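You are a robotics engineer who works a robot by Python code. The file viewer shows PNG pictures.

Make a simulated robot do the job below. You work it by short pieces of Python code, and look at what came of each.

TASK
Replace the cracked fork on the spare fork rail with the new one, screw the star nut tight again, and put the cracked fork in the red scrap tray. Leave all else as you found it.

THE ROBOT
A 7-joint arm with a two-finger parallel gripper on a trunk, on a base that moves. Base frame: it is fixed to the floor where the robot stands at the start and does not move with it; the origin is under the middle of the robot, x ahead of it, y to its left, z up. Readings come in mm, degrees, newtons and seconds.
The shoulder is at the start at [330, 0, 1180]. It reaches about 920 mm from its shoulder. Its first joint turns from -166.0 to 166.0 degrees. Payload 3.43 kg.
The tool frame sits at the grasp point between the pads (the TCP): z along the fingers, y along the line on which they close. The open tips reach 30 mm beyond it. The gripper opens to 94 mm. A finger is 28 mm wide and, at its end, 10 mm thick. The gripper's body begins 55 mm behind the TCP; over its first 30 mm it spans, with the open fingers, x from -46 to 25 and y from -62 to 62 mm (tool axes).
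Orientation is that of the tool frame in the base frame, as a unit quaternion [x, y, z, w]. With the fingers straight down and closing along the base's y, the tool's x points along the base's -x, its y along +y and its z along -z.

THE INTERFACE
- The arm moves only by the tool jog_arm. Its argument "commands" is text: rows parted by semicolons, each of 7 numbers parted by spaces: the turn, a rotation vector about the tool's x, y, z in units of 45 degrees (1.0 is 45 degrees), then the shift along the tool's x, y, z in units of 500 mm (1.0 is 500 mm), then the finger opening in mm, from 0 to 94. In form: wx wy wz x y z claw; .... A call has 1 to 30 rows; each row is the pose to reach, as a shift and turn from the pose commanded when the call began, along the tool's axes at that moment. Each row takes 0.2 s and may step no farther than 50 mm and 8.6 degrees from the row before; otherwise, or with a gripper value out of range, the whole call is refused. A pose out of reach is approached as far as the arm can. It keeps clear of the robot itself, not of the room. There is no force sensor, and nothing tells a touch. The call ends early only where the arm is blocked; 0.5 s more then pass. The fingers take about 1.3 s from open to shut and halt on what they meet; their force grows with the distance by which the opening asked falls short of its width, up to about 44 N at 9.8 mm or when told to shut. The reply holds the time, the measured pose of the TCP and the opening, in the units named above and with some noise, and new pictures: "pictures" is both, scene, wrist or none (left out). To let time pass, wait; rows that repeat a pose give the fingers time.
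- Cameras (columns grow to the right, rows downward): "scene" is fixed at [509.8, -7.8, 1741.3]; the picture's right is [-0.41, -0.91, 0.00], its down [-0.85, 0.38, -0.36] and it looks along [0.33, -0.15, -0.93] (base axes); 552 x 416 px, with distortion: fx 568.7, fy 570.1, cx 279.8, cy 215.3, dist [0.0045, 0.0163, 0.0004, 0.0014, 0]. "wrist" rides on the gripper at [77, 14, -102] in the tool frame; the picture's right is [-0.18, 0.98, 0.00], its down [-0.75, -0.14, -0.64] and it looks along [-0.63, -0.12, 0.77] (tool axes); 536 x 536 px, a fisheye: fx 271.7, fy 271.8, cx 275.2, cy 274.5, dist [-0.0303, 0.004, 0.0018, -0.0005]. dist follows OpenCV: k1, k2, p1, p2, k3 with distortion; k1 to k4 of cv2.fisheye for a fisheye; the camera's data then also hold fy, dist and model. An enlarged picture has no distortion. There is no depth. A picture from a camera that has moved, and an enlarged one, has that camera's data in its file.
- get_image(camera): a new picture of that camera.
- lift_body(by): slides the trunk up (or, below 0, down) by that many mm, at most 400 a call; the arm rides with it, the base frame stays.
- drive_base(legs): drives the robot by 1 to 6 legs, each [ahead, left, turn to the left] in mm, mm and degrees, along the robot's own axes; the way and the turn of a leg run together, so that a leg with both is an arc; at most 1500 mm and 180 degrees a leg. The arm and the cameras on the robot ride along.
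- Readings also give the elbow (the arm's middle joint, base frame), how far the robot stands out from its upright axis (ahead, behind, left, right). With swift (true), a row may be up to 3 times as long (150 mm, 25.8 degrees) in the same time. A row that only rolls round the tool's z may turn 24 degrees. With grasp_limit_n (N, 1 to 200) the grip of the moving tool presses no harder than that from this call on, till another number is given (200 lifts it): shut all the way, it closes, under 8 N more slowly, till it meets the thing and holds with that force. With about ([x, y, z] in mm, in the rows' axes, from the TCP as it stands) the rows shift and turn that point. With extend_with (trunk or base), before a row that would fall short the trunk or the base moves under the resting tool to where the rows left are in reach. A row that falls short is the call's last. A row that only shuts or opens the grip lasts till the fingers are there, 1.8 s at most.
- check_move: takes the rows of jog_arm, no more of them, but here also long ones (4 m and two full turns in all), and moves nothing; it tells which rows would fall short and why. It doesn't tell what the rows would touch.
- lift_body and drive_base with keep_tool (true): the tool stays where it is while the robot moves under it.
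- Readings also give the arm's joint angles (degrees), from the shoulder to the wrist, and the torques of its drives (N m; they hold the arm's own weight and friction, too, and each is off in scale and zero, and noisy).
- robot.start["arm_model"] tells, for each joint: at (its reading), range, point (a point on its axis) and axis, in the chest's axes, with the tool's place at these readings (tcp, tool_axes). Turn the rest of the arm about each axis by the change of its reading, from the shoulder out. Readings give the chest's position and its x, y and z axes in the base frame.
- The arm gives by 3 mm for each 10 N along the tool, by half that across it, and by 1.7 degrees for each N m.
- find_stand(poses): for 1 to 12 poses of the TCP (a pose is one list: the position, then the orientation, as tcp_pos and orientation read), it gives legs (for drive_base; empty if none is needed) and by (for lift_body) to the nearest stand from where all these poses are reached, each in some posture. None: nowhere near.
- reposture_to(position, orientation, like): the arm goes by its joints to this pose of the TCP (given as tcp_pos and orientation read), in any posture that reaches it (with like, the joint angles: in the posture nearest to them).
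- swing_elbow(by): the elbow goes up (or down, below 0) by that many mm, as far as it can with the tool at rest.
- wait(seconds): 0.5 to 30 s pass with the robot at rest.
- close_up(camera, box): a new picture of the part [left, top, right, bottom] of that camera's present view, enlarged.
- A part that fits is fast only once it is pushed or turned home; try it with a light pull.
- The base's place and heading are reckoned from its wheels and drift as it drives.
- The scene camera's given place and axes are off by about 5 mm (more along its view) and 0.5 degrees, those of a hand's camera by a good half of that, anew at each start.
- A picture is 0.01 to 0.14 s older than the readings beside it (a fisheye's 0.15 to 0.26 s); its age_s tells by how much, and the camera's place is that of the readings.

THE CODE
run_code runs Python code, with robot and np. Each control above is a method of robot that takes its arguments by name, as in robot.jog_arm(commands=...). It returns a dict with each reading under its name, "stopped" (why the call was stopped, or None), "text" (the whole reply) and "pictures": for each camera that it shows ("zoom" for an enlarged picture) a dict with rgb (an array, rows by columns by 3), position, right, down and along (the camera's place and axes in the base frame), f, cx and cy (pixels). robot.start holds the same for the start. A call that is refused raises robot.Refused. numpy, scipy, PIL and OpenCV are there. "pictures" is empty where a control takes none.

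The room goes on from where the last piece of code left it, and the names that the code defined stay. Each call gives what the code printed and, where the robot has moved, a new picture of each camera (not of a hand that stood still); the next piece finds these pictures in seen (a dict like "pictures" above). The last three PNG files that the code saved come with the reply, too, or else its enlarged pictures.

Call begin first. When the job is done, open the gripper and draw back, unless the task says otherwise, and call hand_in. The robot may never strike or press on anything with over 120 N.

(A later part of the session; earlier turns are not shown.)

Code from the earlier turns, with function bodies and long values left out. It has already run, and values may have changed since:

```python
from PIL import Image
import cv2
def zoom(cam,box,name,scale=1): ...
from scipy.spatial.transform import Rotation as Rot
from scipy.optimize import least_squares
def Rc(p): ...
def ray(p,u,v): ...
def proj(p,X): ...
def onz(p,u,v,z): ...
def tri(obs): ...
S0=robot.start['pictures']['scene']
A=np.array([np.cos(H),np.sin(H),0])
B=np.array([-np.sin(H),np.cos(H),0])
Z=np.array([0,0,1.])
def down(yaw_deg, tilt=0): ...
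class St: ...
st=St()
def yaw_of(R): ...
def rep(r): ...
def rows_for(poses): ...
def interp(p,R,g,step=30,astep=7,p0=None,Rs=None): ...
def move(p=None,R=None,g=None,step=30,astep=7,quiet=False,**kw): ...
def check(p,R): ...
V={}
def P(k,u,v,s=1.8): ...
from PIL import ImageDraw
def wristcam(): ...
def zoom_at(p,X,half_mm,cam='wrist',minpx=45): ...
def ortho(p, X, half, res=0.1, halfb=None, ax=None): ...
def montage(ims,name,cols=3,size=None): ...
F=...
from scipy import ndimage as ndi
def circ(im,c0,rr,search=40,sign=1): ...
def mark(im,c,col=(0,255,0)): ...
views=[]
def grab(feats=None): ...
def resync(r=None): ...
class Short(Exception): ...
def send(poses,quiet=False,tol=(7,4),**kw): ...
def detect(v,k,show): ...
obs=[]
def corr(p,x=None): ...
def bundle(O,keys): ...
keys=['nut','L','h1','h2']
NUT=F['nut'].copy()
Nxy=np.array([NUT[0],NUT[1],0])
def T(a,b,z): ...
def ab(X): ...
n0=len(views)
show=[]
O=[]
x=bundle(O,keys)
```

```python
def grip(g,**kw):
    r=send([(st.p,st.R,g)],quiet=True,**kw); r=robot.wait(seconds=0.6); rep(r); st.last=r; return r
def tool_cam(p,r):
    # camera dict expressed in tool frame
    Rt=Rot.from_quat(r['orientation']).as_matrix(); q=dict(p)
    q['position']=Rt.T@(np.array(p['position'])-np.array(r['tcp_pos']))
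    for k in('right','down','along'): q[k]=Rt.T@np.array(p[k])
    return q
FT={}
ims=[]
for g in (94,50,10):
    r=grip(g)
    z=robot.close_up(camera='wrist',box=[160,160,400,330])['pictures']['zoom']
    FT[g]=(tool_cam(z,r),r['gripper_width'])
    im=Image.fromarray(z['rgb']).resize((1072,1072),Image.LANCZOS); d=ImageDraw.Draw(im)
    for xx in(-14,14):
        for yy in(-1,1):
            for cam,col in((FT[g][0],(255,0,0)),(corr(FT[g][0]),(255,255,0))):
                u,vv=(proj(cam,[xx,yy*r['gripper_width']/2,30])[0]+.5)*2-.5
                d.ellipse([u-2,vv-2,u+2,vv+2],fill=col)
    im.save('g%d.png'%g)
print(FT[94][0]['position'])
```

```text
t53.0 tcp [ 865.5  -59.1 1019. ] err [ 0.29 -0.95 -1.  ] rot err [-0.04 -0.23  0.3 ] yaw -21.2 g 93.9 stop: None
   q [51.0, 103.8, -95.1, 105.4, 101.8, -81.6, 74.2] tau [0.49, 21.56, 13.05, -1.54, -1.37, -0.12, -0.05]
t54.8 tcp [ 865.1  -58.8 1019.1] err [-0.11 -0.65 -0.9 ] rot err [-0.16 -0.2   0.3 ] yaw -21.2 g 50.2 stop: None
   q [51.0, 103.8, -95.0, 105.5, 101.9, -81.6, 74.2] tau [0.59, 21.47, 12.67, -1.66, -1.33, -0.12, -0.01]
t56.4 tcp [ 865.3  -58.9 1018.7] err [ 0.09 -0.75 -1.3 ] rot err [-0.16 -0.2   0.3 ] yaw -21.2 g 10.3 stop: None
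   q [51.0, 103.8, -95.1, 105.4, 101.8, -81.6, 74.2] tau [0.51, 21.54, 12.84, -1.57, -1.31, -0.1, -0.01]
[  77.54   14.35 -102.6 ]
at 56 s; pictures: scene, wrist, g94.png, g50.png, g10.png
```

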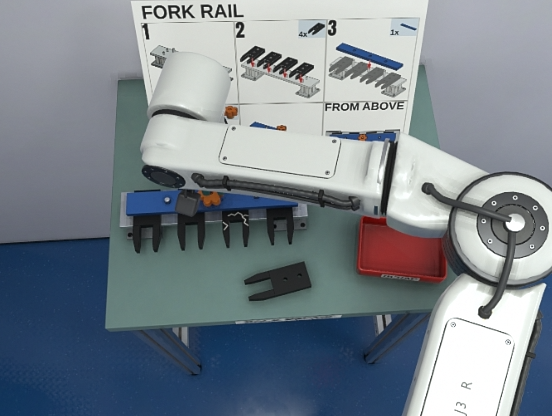

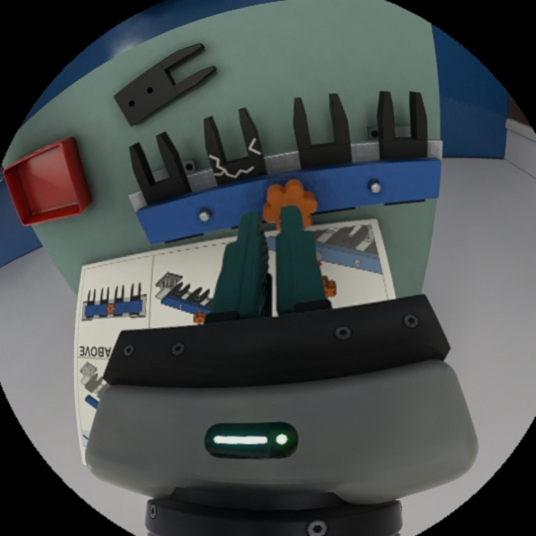

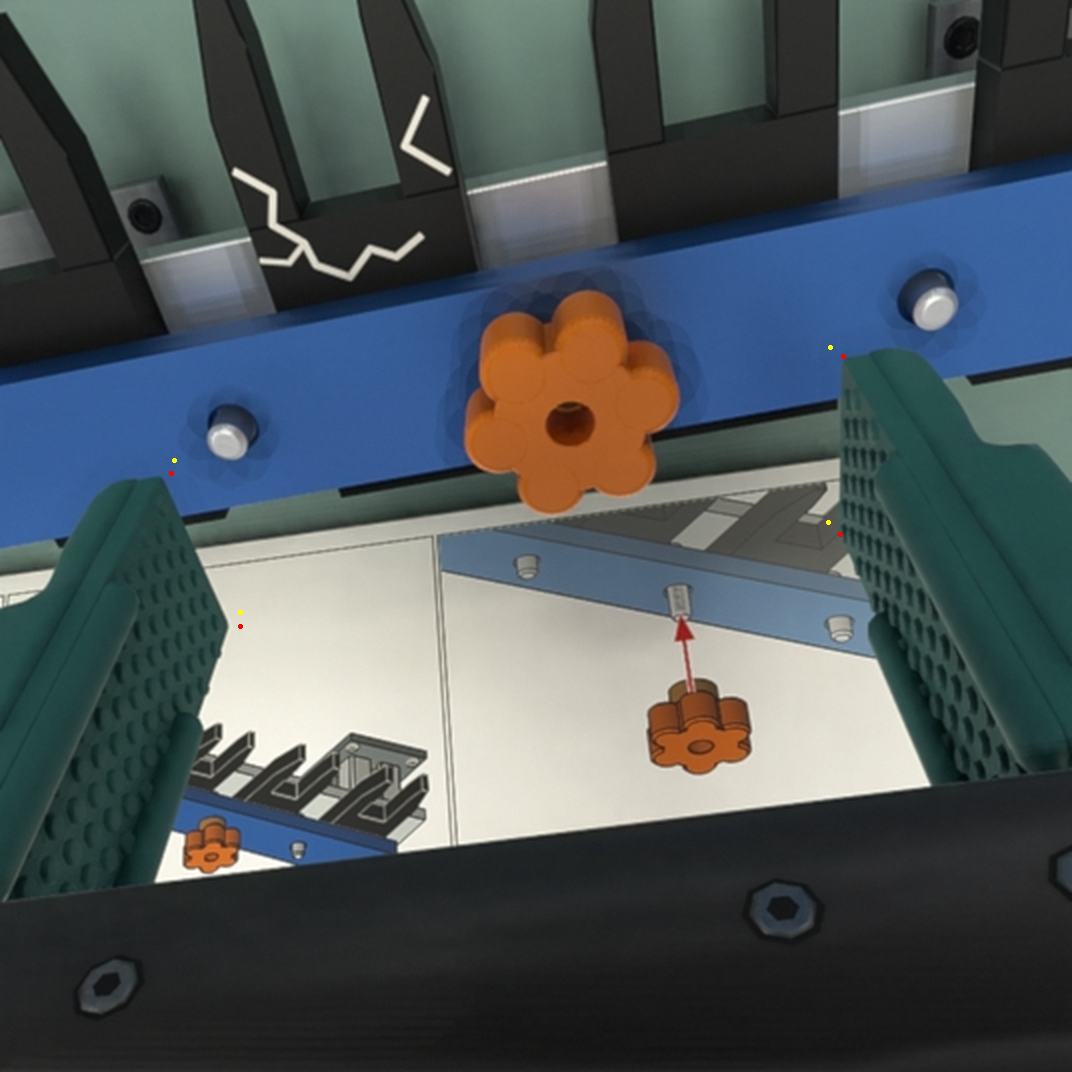

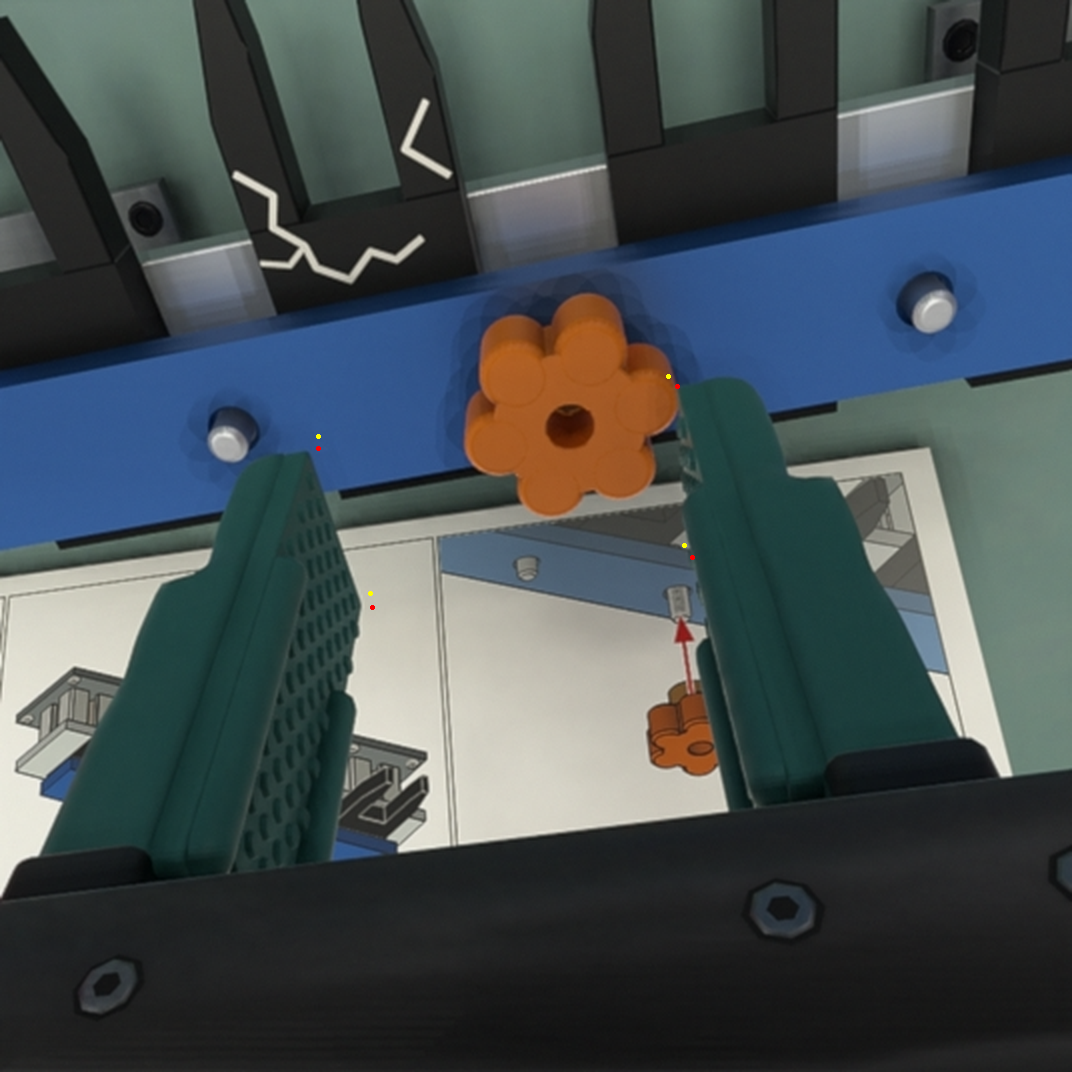

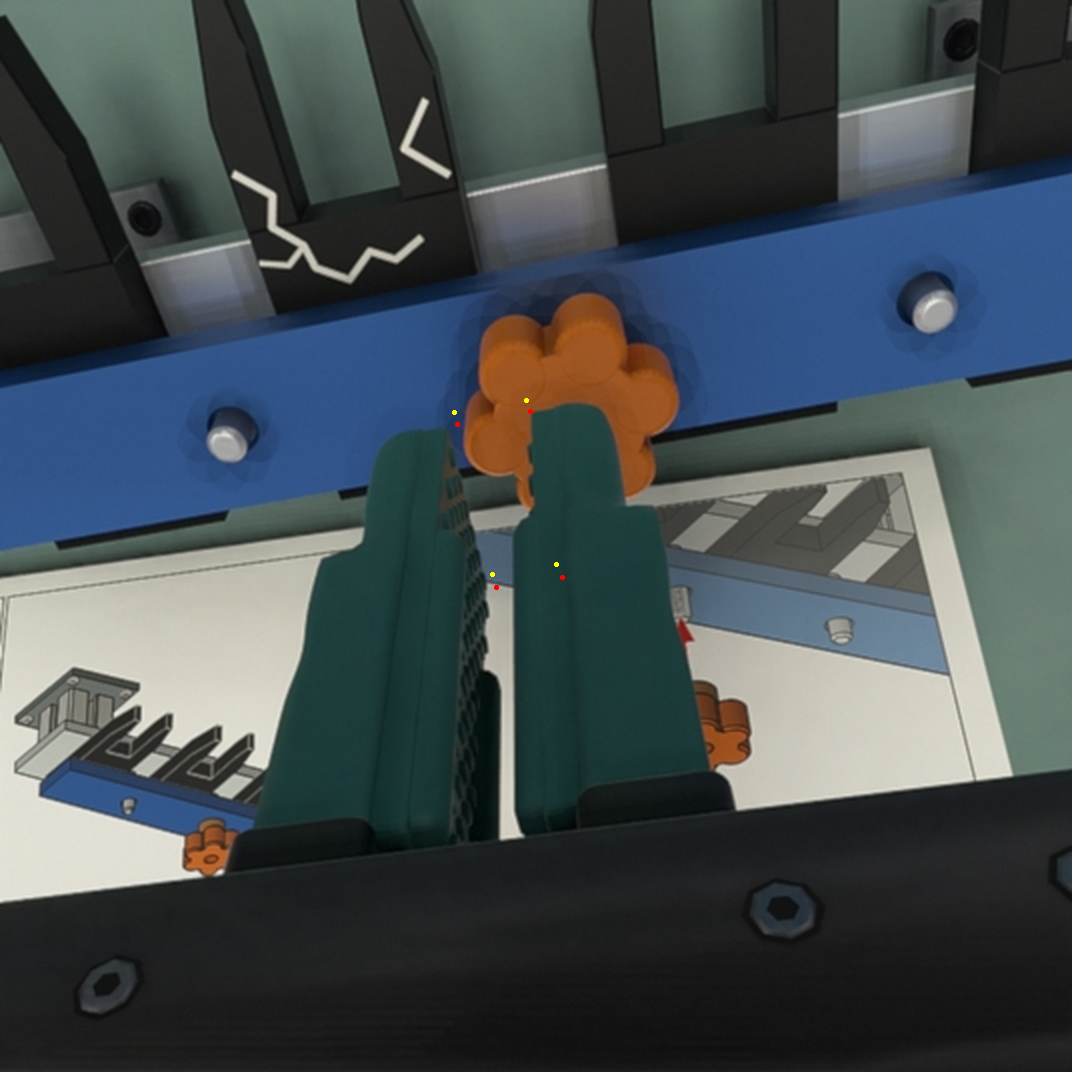

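```python
tipobs=[(94,14,-1,161,478),(94,14,1,843,357),(94,-14,-1,228,627),(50,14,-1,307,453),(50,14,1,679,387),(50,-14,-1,361,607),(10,14,-1,446,429),(10,14,1,532,412)]
vi=sorted(set(i for i,k,d in O))
def res(x,verbose=False):
    out=[]
    for i,k,d in O:
        c=corr(views[i]['w'],x[:6]); X=x[6+3*keys.index(k):9+3*keys.index(k)]
        e6=x[20+6*vi.index(i):26+6*vi.index(i)]
        Re=Rot.from_rotvec(e6[3:],degrees=True); p0=views[i]['p']
        pos=p0+Re.apply(c['position']-p0)+e6[:3]
        dw=Re.apply(Rc(c)@d); e=X-pos; out+=list((e-dw*(e@dw))/0.08)
    for g,xx,s,u,v in tipobs:
        c=corr(FT[g][0],x[:6]); uv=(proj(c,[np.sign(xx)*(14-x[19]),s*(FT[g][1]/2+x[18]),30-0.3])[0]+.5)*2-.5
        out+=list((uv-[u,v])/2.0)
    e=x[20:].reshape(-1,6)
    return np.r_[out,x[:3]/2,x[3:6]/0.3,(e[:,:3]/0.7).ravel(),(e[:,3:]/0.15).ravel(),x[19]/0.7]
s=least_squares(res,np.r_[np.zeros(6),np.concatenate([F[k] for k in keys]),0.8,0.3,np.zeros(6*len(vi))])
x=s.x; print(x[:6],x[18:20],s.cost); print(x[6:18].reshape(-1,3)); 
for i,e in zip(vi,x[20:].reshape(-1,6)): print(i,e)
CAL=x[:6].copy()
for j,k in enumerate(keys): F[k]=x[6+3*j:9+3*j].copy()
NUT=F['nut'].copy(); Nxy=np.array([NUT[0],NUT[1],0])
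r=grip(70)
def grid(im,f_center,half,halfb,res,step=10):
    I=Image.fromarray(im).convert('RGB');d=ImageDraw.Draw(I); c=ab(np.array(f_center))
    for a in np.arange(np.ceil((c[0]-half)/step)*step,c[0]+half,step):
        y=(c[0]+half-a)/res; d.line([0,y,8,y],fill=(255,255,0)); d.text((10,y-5),'%d'%a,fill=(255,255,0))
    for b in np.arange(np.ceil((c[1]-halfb)/step)*step,c[1]+halfb,step):
        xx=(c[1]+halfb-b)/res; d.line([xx,0,xx,8],fill=(255,255,0)); d.text((xx-6,10),'%d'%b,fill=(255,255,0))
    return I
def oview(p,a,b,z,half,halfb,res,name=None,step=10):
    X=T(a,b,z); im,f=ortho(p,X,half,res,halfb); I=grid(im,X,half,halfb,res,step)
    if name: I.save(name)
    return I,f
oview(corr(V['top']),-30,0,F['L'][2],80,170,0.25,'a.png');
oview(corr(V['top']),0,0,F['L'][2]+10,40,170,0.25,'b.png');
```

```text
[ 0.64  0.13 -1.01 -0.07  0.04  0.12] [1.08 0.29] 25.6684027618148
[[ 878.34  -52.52  947.45]
 [ 831.16  -55.18  911.88]
 [ 726.29 -111.19  861.06]
 [ 722.7  -135.    861.04]]
0 [ 0.18 -0.16 -0.73 -0.03 -0.06  0.07]
1 [ 0.5  -0.06  0.45 -0.    0.01  0.06]
2 [-0.49  0.11  0.13 -0.01 -0.06  0.01]
4 [-0.68 -0.33 -0.2   0.05  0.03 -0.04]
5 [-0.65  0.27 -0.6  -0.01 -0.03  0.02]
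6 [-0.41  0.61  0.59  0.    0.07  0.03]
7 [ 0.76  0.7   0.64  0.05  0.   -0.09]
8 [ 0.99 -0.35 -0.01  0.02 -0.04  0.06]
9 [ 1.29  1.17  0.28  0.12 -0.09  0.  ]
10 [-0.89 -0.07  0.11 -0.02  0.08 -0.05]
11 [ 0.33  0.28 -1.03 -0.03 -0.06  0.02]
12 [ 0.   -1.51 -0.77 -0.03 -0.05 -0.04]
13 [-0.42  0.21  0.76 -0.07  0.08 -0.03]
14 [-0.52 -0.86  0.37 -0.08  0.05 -0.08]
t58.4 tcp [ 864.   -58.  1017.9] err [-1.21  0.15 -2.1 ] rot err [-0.16 -0.2   0.3 ] yaw -21.2 g 69.8 stop: None
   q [51.1, 103.7, -95.0, 105.5, 101.8, -81.7, 74.2] tau [0.59, 21.33, 12.96, -1.56, -1.36, -0.14, -0.02]
at 58 s; pictures: scene, wrist, a.png, b.png
```

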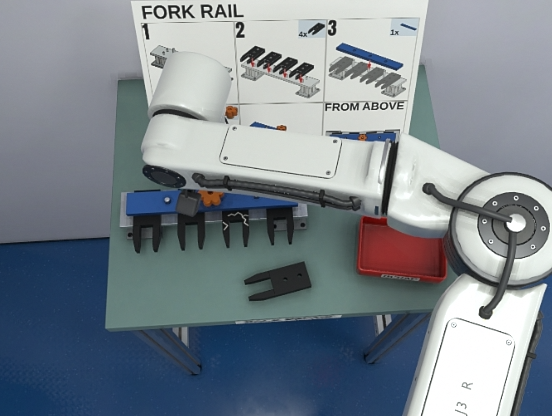

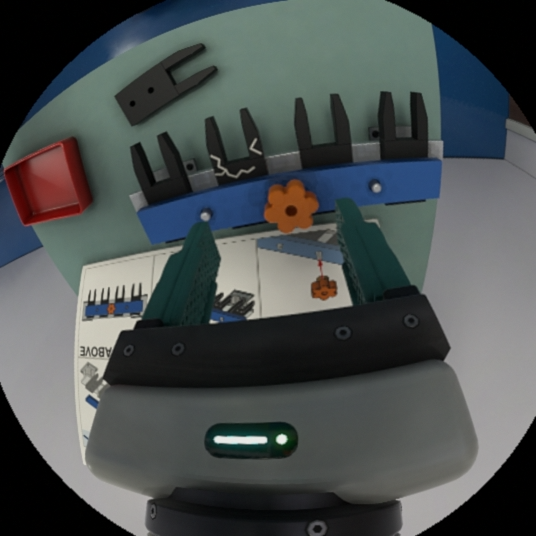

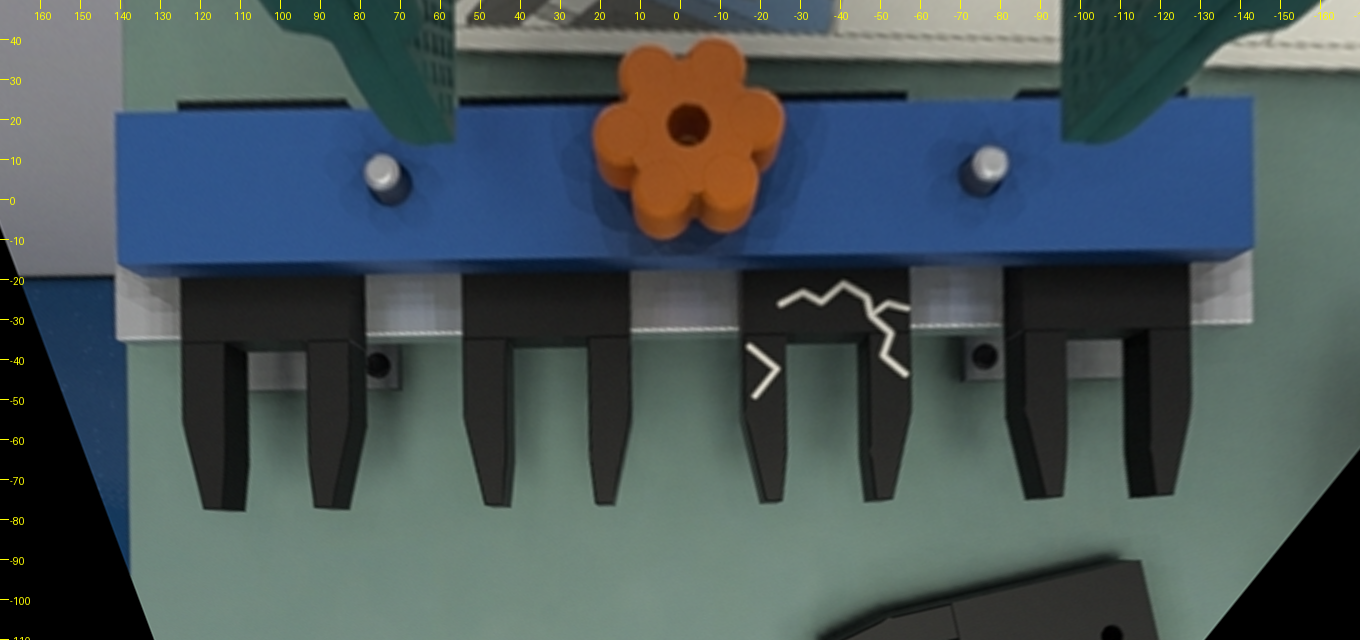

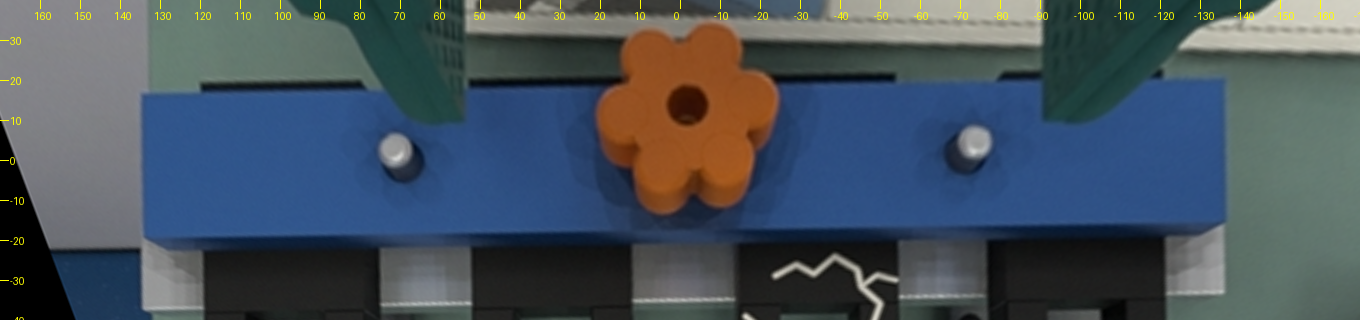

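```python
H=np.radians(-20.7)
A=np.array([np.cos(H),np.sin(H),0]);B=np.array([-np.sin(H),np.cos(H),0])
# register scene camera on known points
sp=[(F['nut'],(210.3,195.0-4.0)),(F['h1'],(285,282.2-4.5)),(F['h2'],(299.6,278.6-4.8))]
for X,uv in sp: print(proj(S0,X),uv)
oview(S0,-50,-110,851,170,320,0.5,'a.png',step=20);
oview(corr(views[13]['w']),-50,-110,851,170,320,0.5,'b.png',step=20);
```

```text
[[207.4  187.66]] (210.3, 191.0)
[[283.15 275.61]] (285, 277.7)
[[297.64 271.66]] (299.6, 273.8)
at 58 s; pictures: a.png, b.png
```

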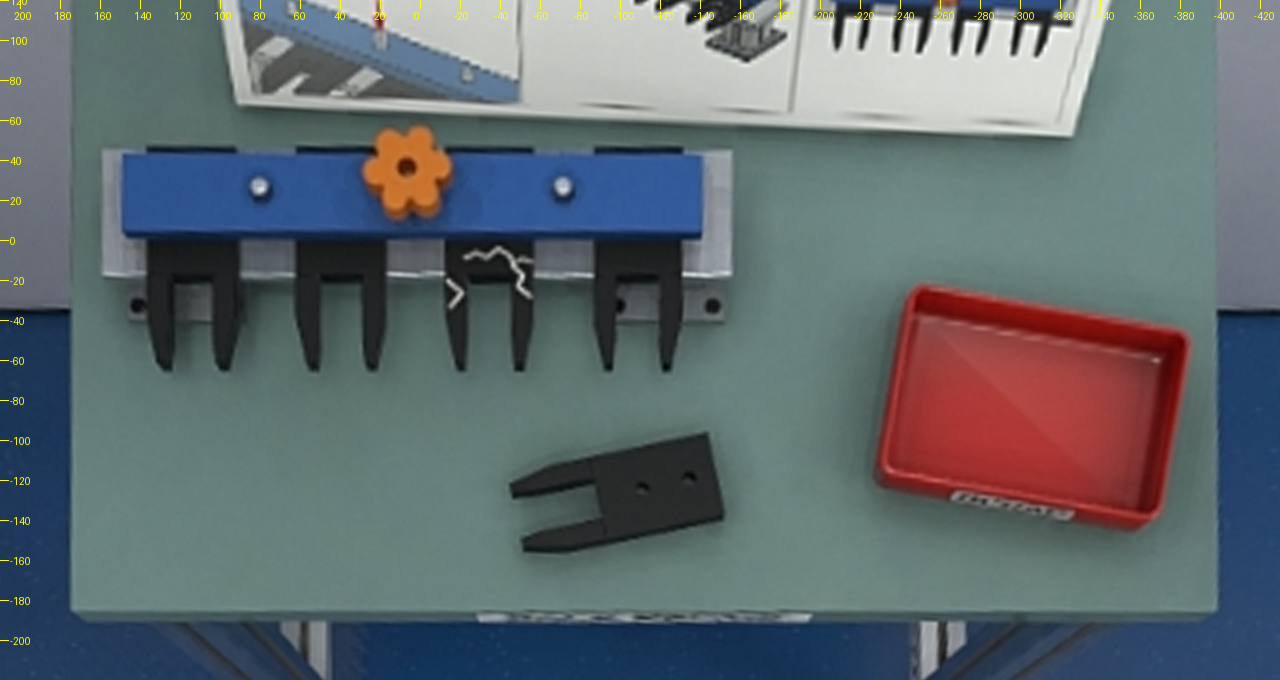

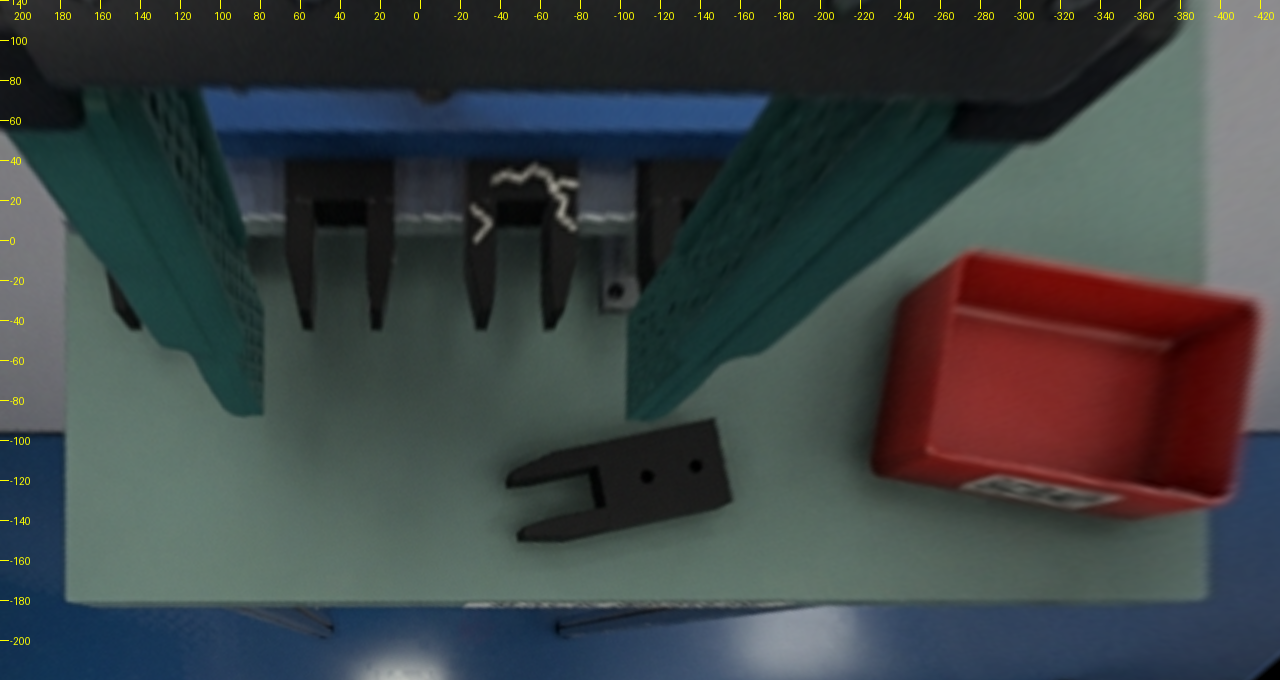

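```python
def settle(p,R,n=3,tolp=0.35,tola=0.15,quiet=False):
    p=np.array(p,float)
    for i in range(n):
        r=robot.wait(seconds=0.5)
        e=np.array(r['tcp_pos'])-p; a=(Rot.from_quat(r['orientation'])*R.inv()).as_rotvec(degrees=True)
        resync(r)
        if np.linalg.norm(e)<tolp and np.linalg.norm(a)<tola+0.1: break
        send([(p,R,st.g)],quiet=True)
    r=robot.wait(seconds=0.5); st.p=p.copy(); st.R=R; st.last=r
    if not quiet: rep(r)
    return r
def goto(p,R=None,g=None,quiet=False,**kw):
    R=st.R if R is None else R
    move(p,R,g,quiet=True,**kw); return settle(p,R,quiet=quiet)
def nut_meas(ztop,guess,name='a.png'):
    w=corr(wristcam()); X=np.array([guess[0],guess[1],ztop]); z=corr(zoom_at(w,X,26))
    im,f=ortho(z,X,28); c,s=circ(im,(280,280),(40,50),search=60); C=f(c[0],c[1])
    # lobe phase from the orange outline on the side away from the camera
    hsv=cv2.cvtColor(im,cv2.COLOR_RGB2HSV); m=((hsv[...,0]<25)&(hsv[...,1]>120)&(hsv[...,2]>60)).astype(float)
    d=C-z['position']; away=np.arctan2(d@B,d@A)
    ths=away+np.radians(np.arange(-62,63,2.)); rs=[]
    for t in ths:
        rr=np.arange(110,240,.5); val=ndi.map_coordinates(m,[c[1]-rr*np.cos(t),c[0]-rr*np.sin(t)],order=1)
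        rs.append(rr[np.argmax(val<.5)]*.1)
    rs=np.array(rs)
    def mod(p):
        dt=(ths-p[0]+np.pi/6)%(np.pi/3)-np.pi/6
        return np.maximum(p[1]*np.cos(dt)+np.sqrt(np.maximum(p[2]**2-(p[1]*np.sin(dt))**2,0)),15)
    best=min((least_squares(lambda p:mod(p)-rs,[a0,14,6.],loss='soft_l1',f_scale=.2) for a0 in np.radians([0,15,30,45])),key=lambda s:s.cost)
    ph=np.degrees(best.x[0])%60
    I=mark(im,c)
    for k in range(6):
        t=np.radians(ph+60*k); I=mark(np.array(I),[c[0]-best.x[1]*10*np.sin(t),c[1]-best.x[1]*10*np.cos(t),best.x[2]*10])
    if name: I.save(name)
    print('nut centre',C,'ab',ab(C),'hole r %.2f'%(c[2]*.1),'lobe phase from A %.1f'%ph,'rc,rl',best.x[1:],'cost %.2f'%best.cost)
    return C,ph,I
goto(T(0,0,1010),down(-20.7),g=60)
C,ph,I=nut_meas(NUT[2],NUT)
```

```text
t63.1 tcp [ 877.7  -51.7 1009.3] err [-0.64  0.82 -0.7 ] rot err [-0.15 -0.2  -0.28] yaw -21.0 g 60.1 stop: None
   q [48.8, 102.4, -95.8, 102.6, 100.8, -81.8, 73.4] tau [0.34, 22.02, 13.07, -1.49, -1.35, -0.09, -0.02]
nut centre [877.59 -52.48 947.45] ab [ -0.72  -0.22 947.45] hole r 4.40 lobe phase from A 35.8 rc,rl [13.37  6.04] cost 2.43
at 63 s; pictures: scene, wrist, a.png
```

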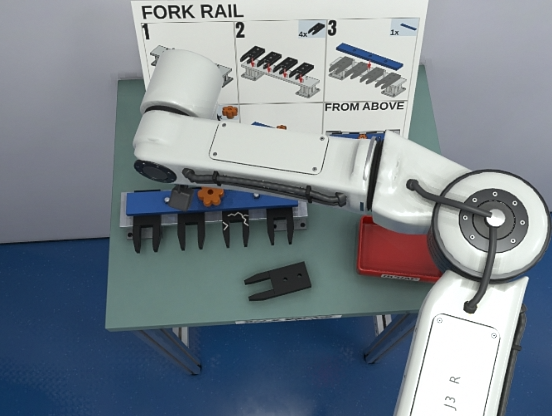

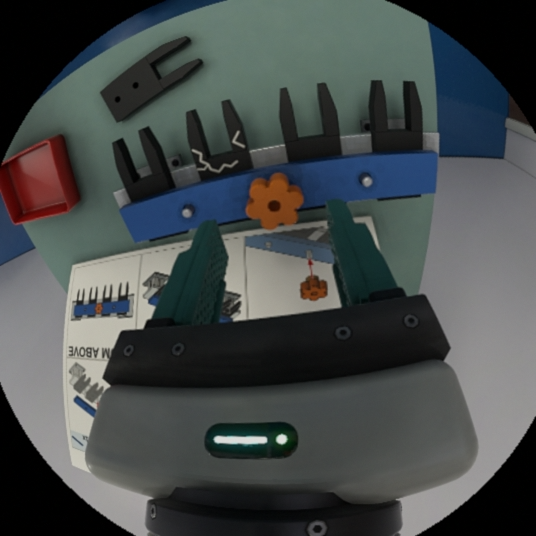

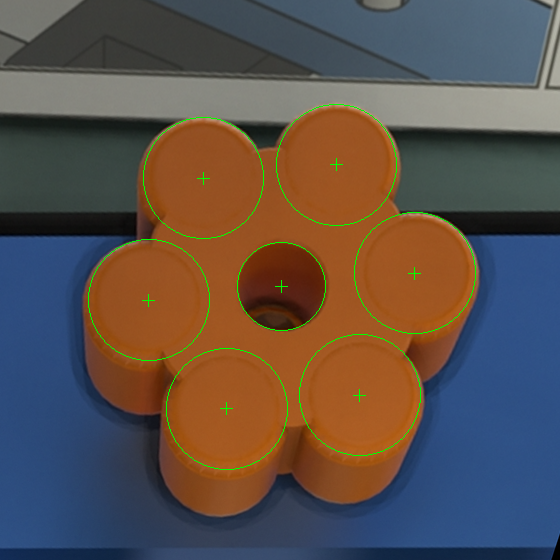

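```python
def mp(r): return ab(np.array(r['tcp_pos']))
def quickpix(k='nut'):
    w=corr(wristcam()); z=corr(zoom_at(w,F[k],22)); im,f=ortho(z,F[k],12); c,s=circ(im,(120,120),(40,48),search=40); return ab(f(c[0],c[1]))
base=st.p.copy()
for da,db,dz in [(0,0,0),(0,0,0),(1,0,0),(2,0,0),(3,0,0),(2,0,0),(1,0,0),(0,0,0),(0,1,0),(0,2,0),(0,1,0),(0,0,0),(0,0,1),(0,0,2),(0,0,1),(0,0,0)]:
    r=send([(base+A*da+B*db+Z*dz,st.R,st.g)],quiet=True); r1=mp(r); r=robot.wait(seconds=0.6)
    print((da,db,dz),r1,mp(r),'nut seen',quickpix(),r['joint angles'],r['chest position'])
```

```text
(0, 0, 0) [  -0.89    0.55 1009.3 ] [  -0.79    0.58 1009.3 ] nut seen [ -0.58  -0.16 947.45] [48.8, 102.4, -95.8, 102.6, 100.8, -81.8, 73.4] [330.1, -0.2, 1178.7]
(0, 0, 0) [  -0.89    0.55 1009.3 ] [  -0.89    0.55 1009.3 ] nut seen [ -0.58  -0.16 947.45] [48.8, 102.4, -95.8, 102.6, 100.8, -81.8, 73.4] [330.1, -0.2, 1178.7]
(1, 0, 0) [   0.18   -0.01 1010.1 ] [   0.18   -0.01 1010.1 ] nut seen [ -0.45   0.18 947.45] [48.7, 102.4, -95.7, 102.3, 100.8, -81.9, 73.2] [330.1, -0.2, 1178.7]
(2, 0, 0) [   2.05   -0.16 1009.2 ] [   2.05   -0.16 1009.2 ] nut seen [  2.1    0.48 947.45] [48.6, 102.3, -95.8, 102.0, 100.8, -81.9, 73.0] [330.1, -0.2, 1178.7]
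(3, 0, 0) [   2.18   -0.22 1009.2 ] [   2.24   -0.09 1008.8 ] nut seen [  2.1    0.4  947.45] [48.6, 102.3, -95.8, 102.0, 100.8, -81.9, 73.0] [330.1, -0.2, 1178.7]
(2, 0, 0) [   1.44    0.04 1009.4 ] [   1.48   -0.06 1009.4 ] nut seen [  2.13   0.46 947.45] [48.7, 102.3, -95.7, 102.1, 100.8, -81.9, 73.1] [330.1, -0.2, 1178.7]
(1, 0, 0) [   0.46    0.09 1009.7 ] [   0.33    0.15 1009.7 ] nut seen [  0.15   0.32 947.45] [48.7, 102.3, -95.7, 102.4, 100.7, -81.8, 73.3] [330.1, -0.2, 1178.7]
(0, 0, 0) [  -1.13    0.35 1010.1 ] [  -1.1     0.25 1010.1 ] nut seen [ -0.05   0.95 947.45] [48.8, 102.4, -95.7, 102.6, 100.8, -81.9, 73.4] [330.1, -0.2, 1178.7]
(0, 1, 0) [  -0.55    1.63 1011.7 ] [  -0.52    1.54 1011.8 ] nut seen [ -0.43  -0.08 947.45] [48.7, 102.4, -95.6, 102.6, 100.8, -81.9, 73.6] [330.1, -0.2, 1178.7]
(0, 2, 0) [  -0.42    1.58 1011.7 ] [  -0.24    1.65 1011.3 ] nut seen [ -0.36  -0.05 947.45] [48.7, 102.3, -95.7, 102.6, 100.8, -81.9, 73.6] [330.1, -0.2, 1178.7]
(0, 1, 0) [  -0.61    0.65 1010.9 ] [  -0.64    0.74 1010.8 ] nut seen [  0.3   -0.9  947.45] [48.8, 102.3, -95.7, 102.6, 100.7, -81.9, 73.5] [330.1, -0.2, 1178.7]
(0, 0, 0) [  -0.77   -0.05 1010.9 ] [  -0.8     0.04 1010.9 ] nut seen [ -0.23   0.08 947.45] [48.9, 102.3, -95.6, 102.6, 100.7, -81.9, 73.4] [330.1, -0.2, 1178.7]
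(0, 0, 1) [  -2.15   -1.21 1012.4 ] [  -2.09   -1.08 1012.2 ] nut seen [  0.06   0.42 947.45] [49.1, 102.5, -95.4, 102.8, 100.9, -82.0, 73.4] [330.1, -0.2, 1178.7]
(0, 0, 2) [  -1.21   -0.86 1011.9 ] [  -1.18   -0.95 1012.1 ] nut seen [  1.35  -0.63 947.45] [48.9, 102.5, -95.4, 102.7, 100.9, -82.1, 73.4] [330.1, -0.2, 1178.7]
(0, 0, 1) [  -0.92    0.64 1010.6 ] [  -0.92    0.64 1010.6 ] nut seen [ -0.34  -0.83 947.45] [48.9, 102.3, -95.5, 102.7, 100.8, -82.0, 73.4] [330.1, -0.2, 1178.7]
(0, 0, 0) [   0.16   -0.24 1010.1 ] [   0.3    -0.61 1009.9 ] nut seen [ -0.3    0.02 947.45] [49.0, 102.2, -95.5, 102.6, 100.7, -82.0, 73.3] [330.1, -0.2, 1178.7]
at 80 s; pictures: scene, wrist, 255_zoom.png, 259_zoom.png, 263_zoom.png
```

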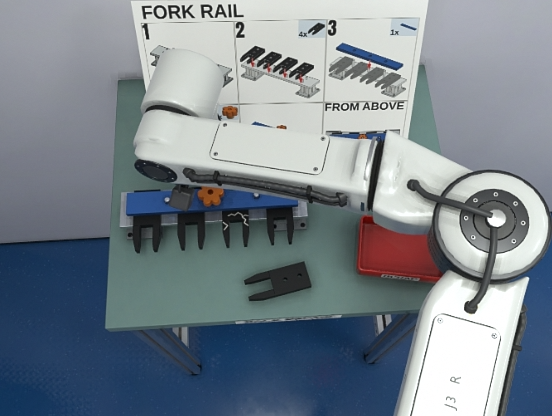

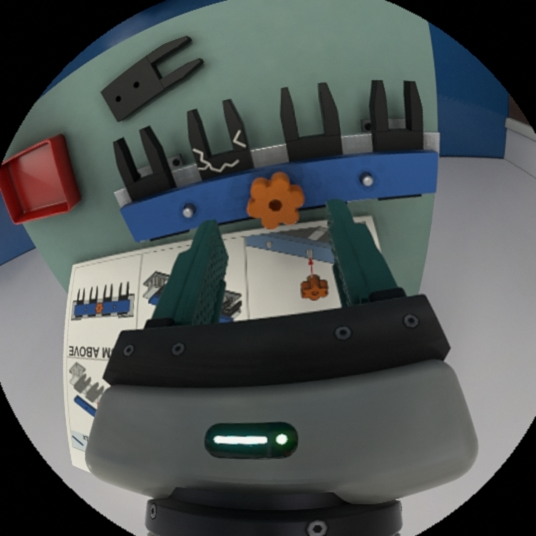

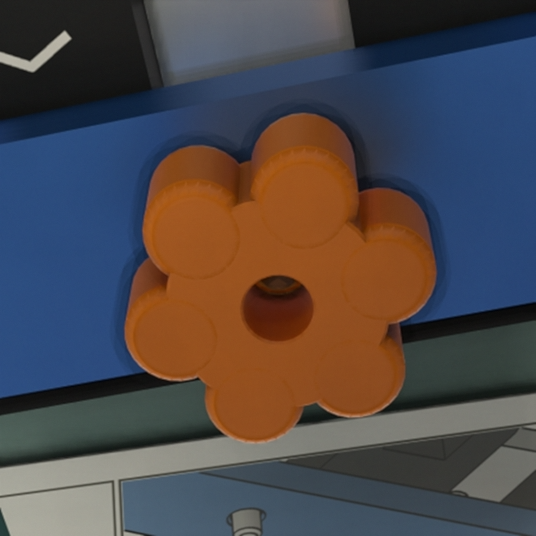

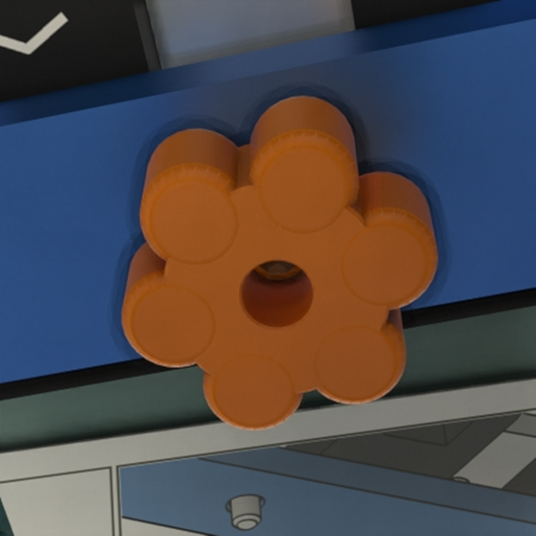

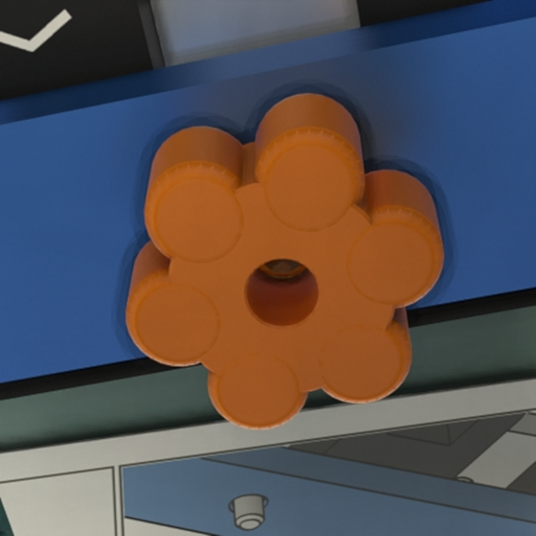

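```python
move(T(0,0,1010),down(-104.9),g=60,astep=8)
move(T(0,0,985),step=10,quiet=True); r=robot.wait(seconds=0.6); rep(r)
C,ph,I=nut_meas(NUT[2],NUT,None); print('nut rel tcp',ab(C)-mp(r))
move(T(0,0,960),step=8,quiet=True); r=robot.wait(seconds=0.6); rep(r)
C,ph,I=nut_meas(NUT[2],NUT); print('nut rel tcp',ab(C)-mp(r))
zoom('wrist',[200,170,360,330],'b.png',1.6);
```

```text
t83.0 tcp [ 875.8  -51.5 1010.2] err [-2.54  1.02  0.2 ] rot err [ 0.05 -0.25 -0.54] yaw -105.4 g 60.1 stop: None
   q [47.9, 108.1, -100.8, 102.6, 105.6, -75.9, 156.6] tau [0.3, 21.64, 12.27, -2.28, -1.42, -0.14, -0.08]
t84.6 tcp [877.3 -51.  985.2] err [-1.04  1.52  0.2 ] rot err [-0.11 -0.23 -0.21] yaw -105.1 g 60.1 stop: None
   q [47.4, 106.0, -103.4, 103.1, 102.9, -73.7, 157.2] tau [0.57, 22.36, 12.47, -1.88, -1.36, -0.09, -0.02]
nut centre [877.91 -53.06 947.45] ab [ -0.21  -0.65 947.45] hole r 4.40 lobe phase from A 35.7 rc,rl [13.47  5.96] cost 2.43
nut rel tcp [  1.3   -1.71 -37.75]
t86.5 tcp [877.3 -51.4 959.6] err [-1.04  1.12 -0.4 ] rot err [-0.11 -0.23 -0.21] yaw -105.1 g 60.1 stop: None
   q [47.0, 103.6, -105.3, 103.1, 100.1, -72.3, 157.9] tau [0.48, 22.98, 12.7, -1.29, -1.37, -0.09, 0.01]
nut centre [879.17 -53.16 947.45] ab [  1.    -0.3  947.45] hole r 4.40 lobe phase from A 35.7 rc,rl [13.47  5.86] cost 2.71
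nut rel tcp [  2.37  -0.98 -12.15]
at 86 s; pictures: scene, wrist, a.png, b.png
```

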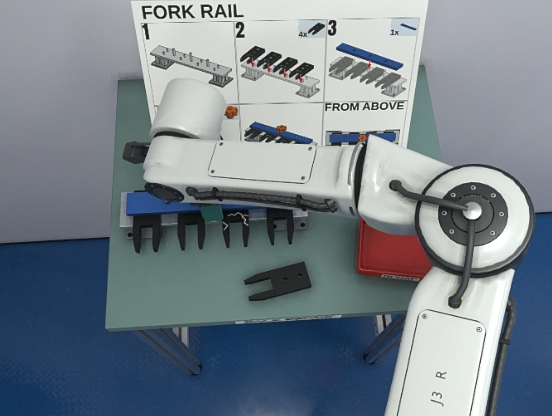

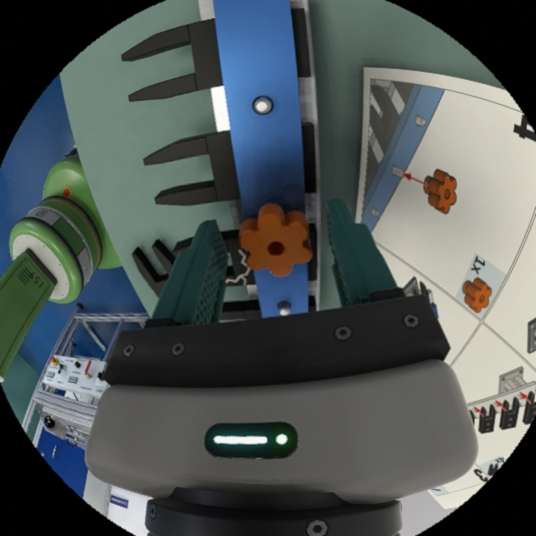

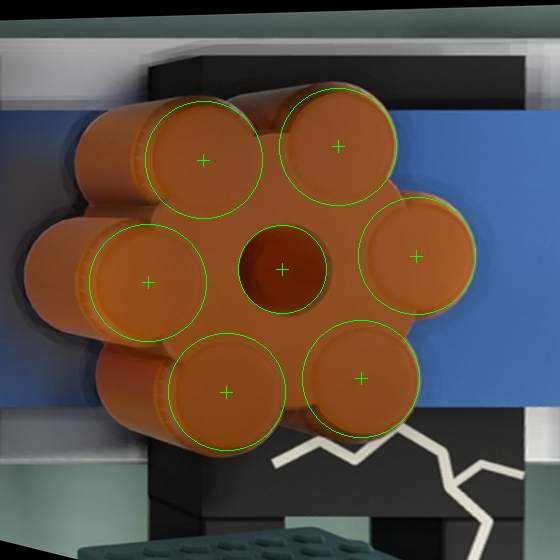

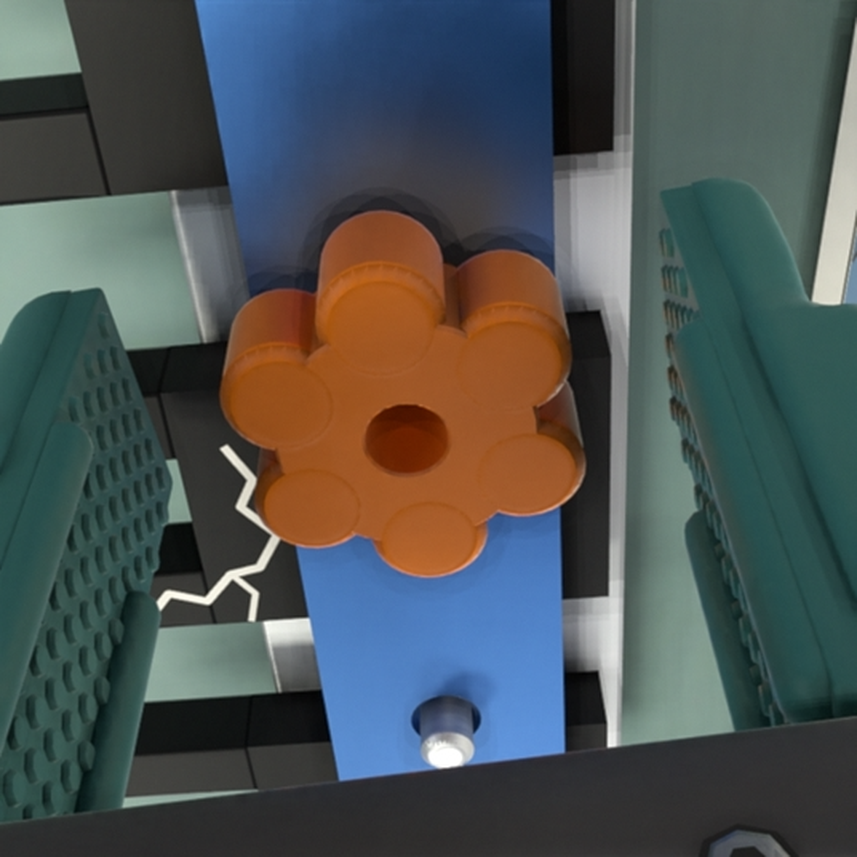

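```python
move(st.p+A*2.0-B*0.9,quiet=True); r=robot.wait(seconds=0.6)
C,ph,I=nut_meas(NUT[2],NUT,None); print('nut rel tcp',ab(C)-mp(r))
r=grip(0)
C,ph,I=nut_meas(NUT[2],NUT,None); print('nut rel tcp',ab(C)-mp(r))
YAW=-104.9
def roll(dyaw,dz=0,astep=8,quiet=True):
    global YAW
    n=max(1,int(np.ceil(abs(dyaw)/astep))); p0=st.p.copy(); R1=st.R
    ps=[(p0+Z*dz*i/n,Rot.from_euler('z',dyaw*i/n,degrees=True)*R1,st.g) for i in range(1,n+1)]
    for i in range(0,n,12):
        r=send(ps[i:i+12],quiet=True,tol=(7,8))
    YAW+=dyaw
    if not quiet: rep(r)
    return r
for i in range(10):
    r=roll(1.5); r=robot.wait(seconds=0.5); print('cmd %.1f meas %.1f'%(YAW,yaw_of(Rot.from_quat(r['orientation']))),r['joint torques'],r['gripper_width'])
C,ph,I=nut_meas(NUT[2],NUT)
```

```text
nut centre [878.   -52.64 947.45] ab [ -0.27  -0.23 947.45] hole r 4.36 lobe phase from A 35.9 rc,rl [13.33  5.79] cost 3.12
nut rel tcp [ -1.11   0.39 -12.25]
t89.5 tcp [878.6 -53.3 959.6] err [-1.29  0.77 -0.4 ] rot err [ 0.    0.   -0.31] yaw -105.2 g 35.0 stop: None
   q [47.0, 103.5, -105.2, 102.7, 100.3, -72.5, 157.5] tau [0.63, 23.62, 13.49, -2.64, -2.2, 0.31, -0.03]
nut centre [878.8  -52.87 947.45] ab [  0.55  -0.16 947.45] hole r 4.60 lobe phase from A 36.1 rc,rl [13.12  5.65] cost 3.85
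nut rel tcp [  0.03   0.47 -12.15]
cmd -103.4 meas -103.8 [0.26, 24.73, 14.77, -2.24, -2.13, -0.01, -0.08] 35.0
cmd -101.9 meas -102.5 [0.43, 25.02, 15.11, -2.28, -2.16, 0.15, -0.1] 35.0
cmd -100.4 meas -101.0 [0.51, 23.72, 13.95, -2.18, -1.95, 0.22, -0.09] 35.0
cmd -98.9 meas -99.4 [0.51, 24.99, 15.3, -2.25, -2.13, 0.1, -0.1] 35.0
cmd -97.4 meas -97.9 [1.78, 25.76, 14.09, -3.74, -2.9, -0.34, -0.07] 35.0
cmd -95.9 meas -96.3 [0.77, 25.48, 14.55, -2.87, -2.24, -0.06, -0.08] 35.0
cmd -94.4 meas -94.9 [0.75, 25.72, 15.17, -3.46, -2.99, 0.27, -0.08] 35.0
cmd -92.9 meas -93.5 [0.89, 25.35, 15.08, -3.32, -3.01, 0.36, -0.09] 35.0
cmd -91.4 meas -91.6 [0.54, 24.46, 14.63, -3.29, -2.91, 0.58, -0.08] 35.0
cmd -89.9 meas -90.3 [0.69, 24.49, 14.21, -3.48, -2.87, 0.42, -0.08] 35.0
nut centre [877.62 -52.28 947.45] ab [ -0.76  -0.03 947.45] hole r 4.65 lobe phase from A 50.7 rc,rl [13.3  5.7] cost 3.43
at 100 s; pictures: scene, wrist, a.png
```

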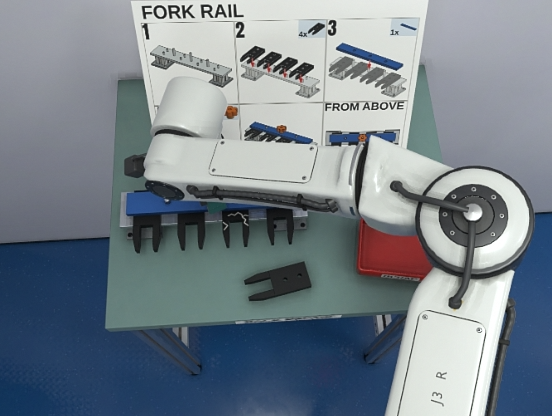

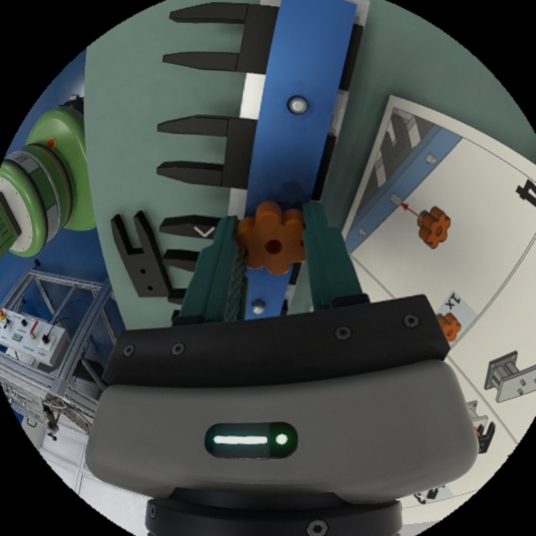

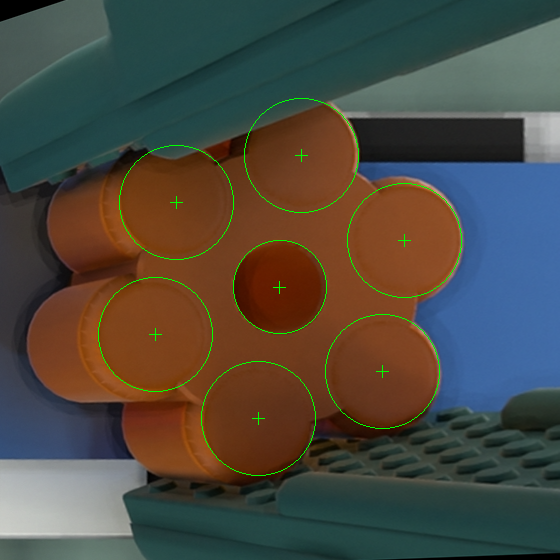

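```python
AM=robot.start['arm_model']
def jac(r):
    q=np.radians(np.array(r['joint angles'])-np.array(AM['at']))
    Rm=np.eye(3);t=np.zeros(3);ax=[];pt=[]
    for i in range(7):
        a=np.array(AM['axis'][i]);p=np.array(AM['point'][i]); ax.append(Rm@a);pt.append(Rm@p+t)
        Ri=Rot.from_rotvec(a*q[i]).as_matrix(); t=t+Rm@(p-Ri@p); Rm=Rm@Ri
    tcp=Rm@np.array(AM['tcp'])+t
    J=np.array([np.r_[np.cross(a,(tcp-p)/1000),a] for a,p in zip(ax,pt)]).T
    return J,tcp+np.array(r['chest position'])
def taus(n=3):
    rs=[robot.wait(seconds=0.5) for i in range(n)]; st.last=rs[-1]
    return np.mean([r['joint torques'] for r in rs],0),rs[-1]
SD=np.array([.4,.6,.6,.4,.08,.08,.04])
def wrench(tau,tau0,r):
    # force of the world on the hand (A,B,Z axes), N and Nm
    J,_=jac(r); Mx=np.r_[J.T/SD[:,None],np.diag([1/30]*3+[1/1.]*3)]
    w=-np.linalg.lstsq(Mx,np.r_[(np.array(tau)-tau0)/SD,np.zeros(6)],rcond=None)[0]
    return np.array([w[:3]@A,w[:3]@B,w[2],w[3:]@A,w[3:]@B,w[5]])
TAU0=np.array([0.48,22.98,12.7,-1.29,-1.37,-0.09,-0.03])
t,r=taus(2); print(jac(r)[1],r['tcp_pos'],wrench(t,TAU0,r))
for i in range(3):
    roll(45,dz=0.2); t,r=taus(2); print('yaw',YAW,'tcp',mp(r),'cmd',ab(st.p),'W',wrench(t,TAU0,r),r['gripper_width'],r['joint angles'])
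zoom('wrist',[200,170,360,330],'b.png',1.6);
```

```text
[878.47 -52.86 960.9 ] [878.8, -53.3, 959.6] [-5.85 -1.18 -1.52  0.15  0.35 -0.01]
yaw -44.900000000000006 tcp [  1.05  -0.33 959.7 ] cmd [  2.   -0.9 960.2] W [-4.9  -0.99 -4.45  0.24  0.36 -0.04] 35.0 [47.7, 101.0, -102.7, 102.6, 98.3, -75.4, 98.0]
yaw 0.09999999999999432 tcp [ -0.15   1.14 959.7 ] cmd [  2.   -0.9 960.4] W [ 0.19  2.34 -5.86  0.27  0.52 -0.06] 35.0 [48.0, 99.2, -100.9, 102.6, 96.8, -77.4, 53.2]
yaw 45.099999999999994 tcp [ -0.39   1.48 959.9 ] cmd [  2.   -0.9 960.6] W [-2.85  1.73 -5.23  0.32  0.91 -0.07] 35.0 [48.3, 97.2, -99.6, 102.6, 95.1, -79.1, 8.4]
at 108 s; pictures: scene, wrist, b.png
```

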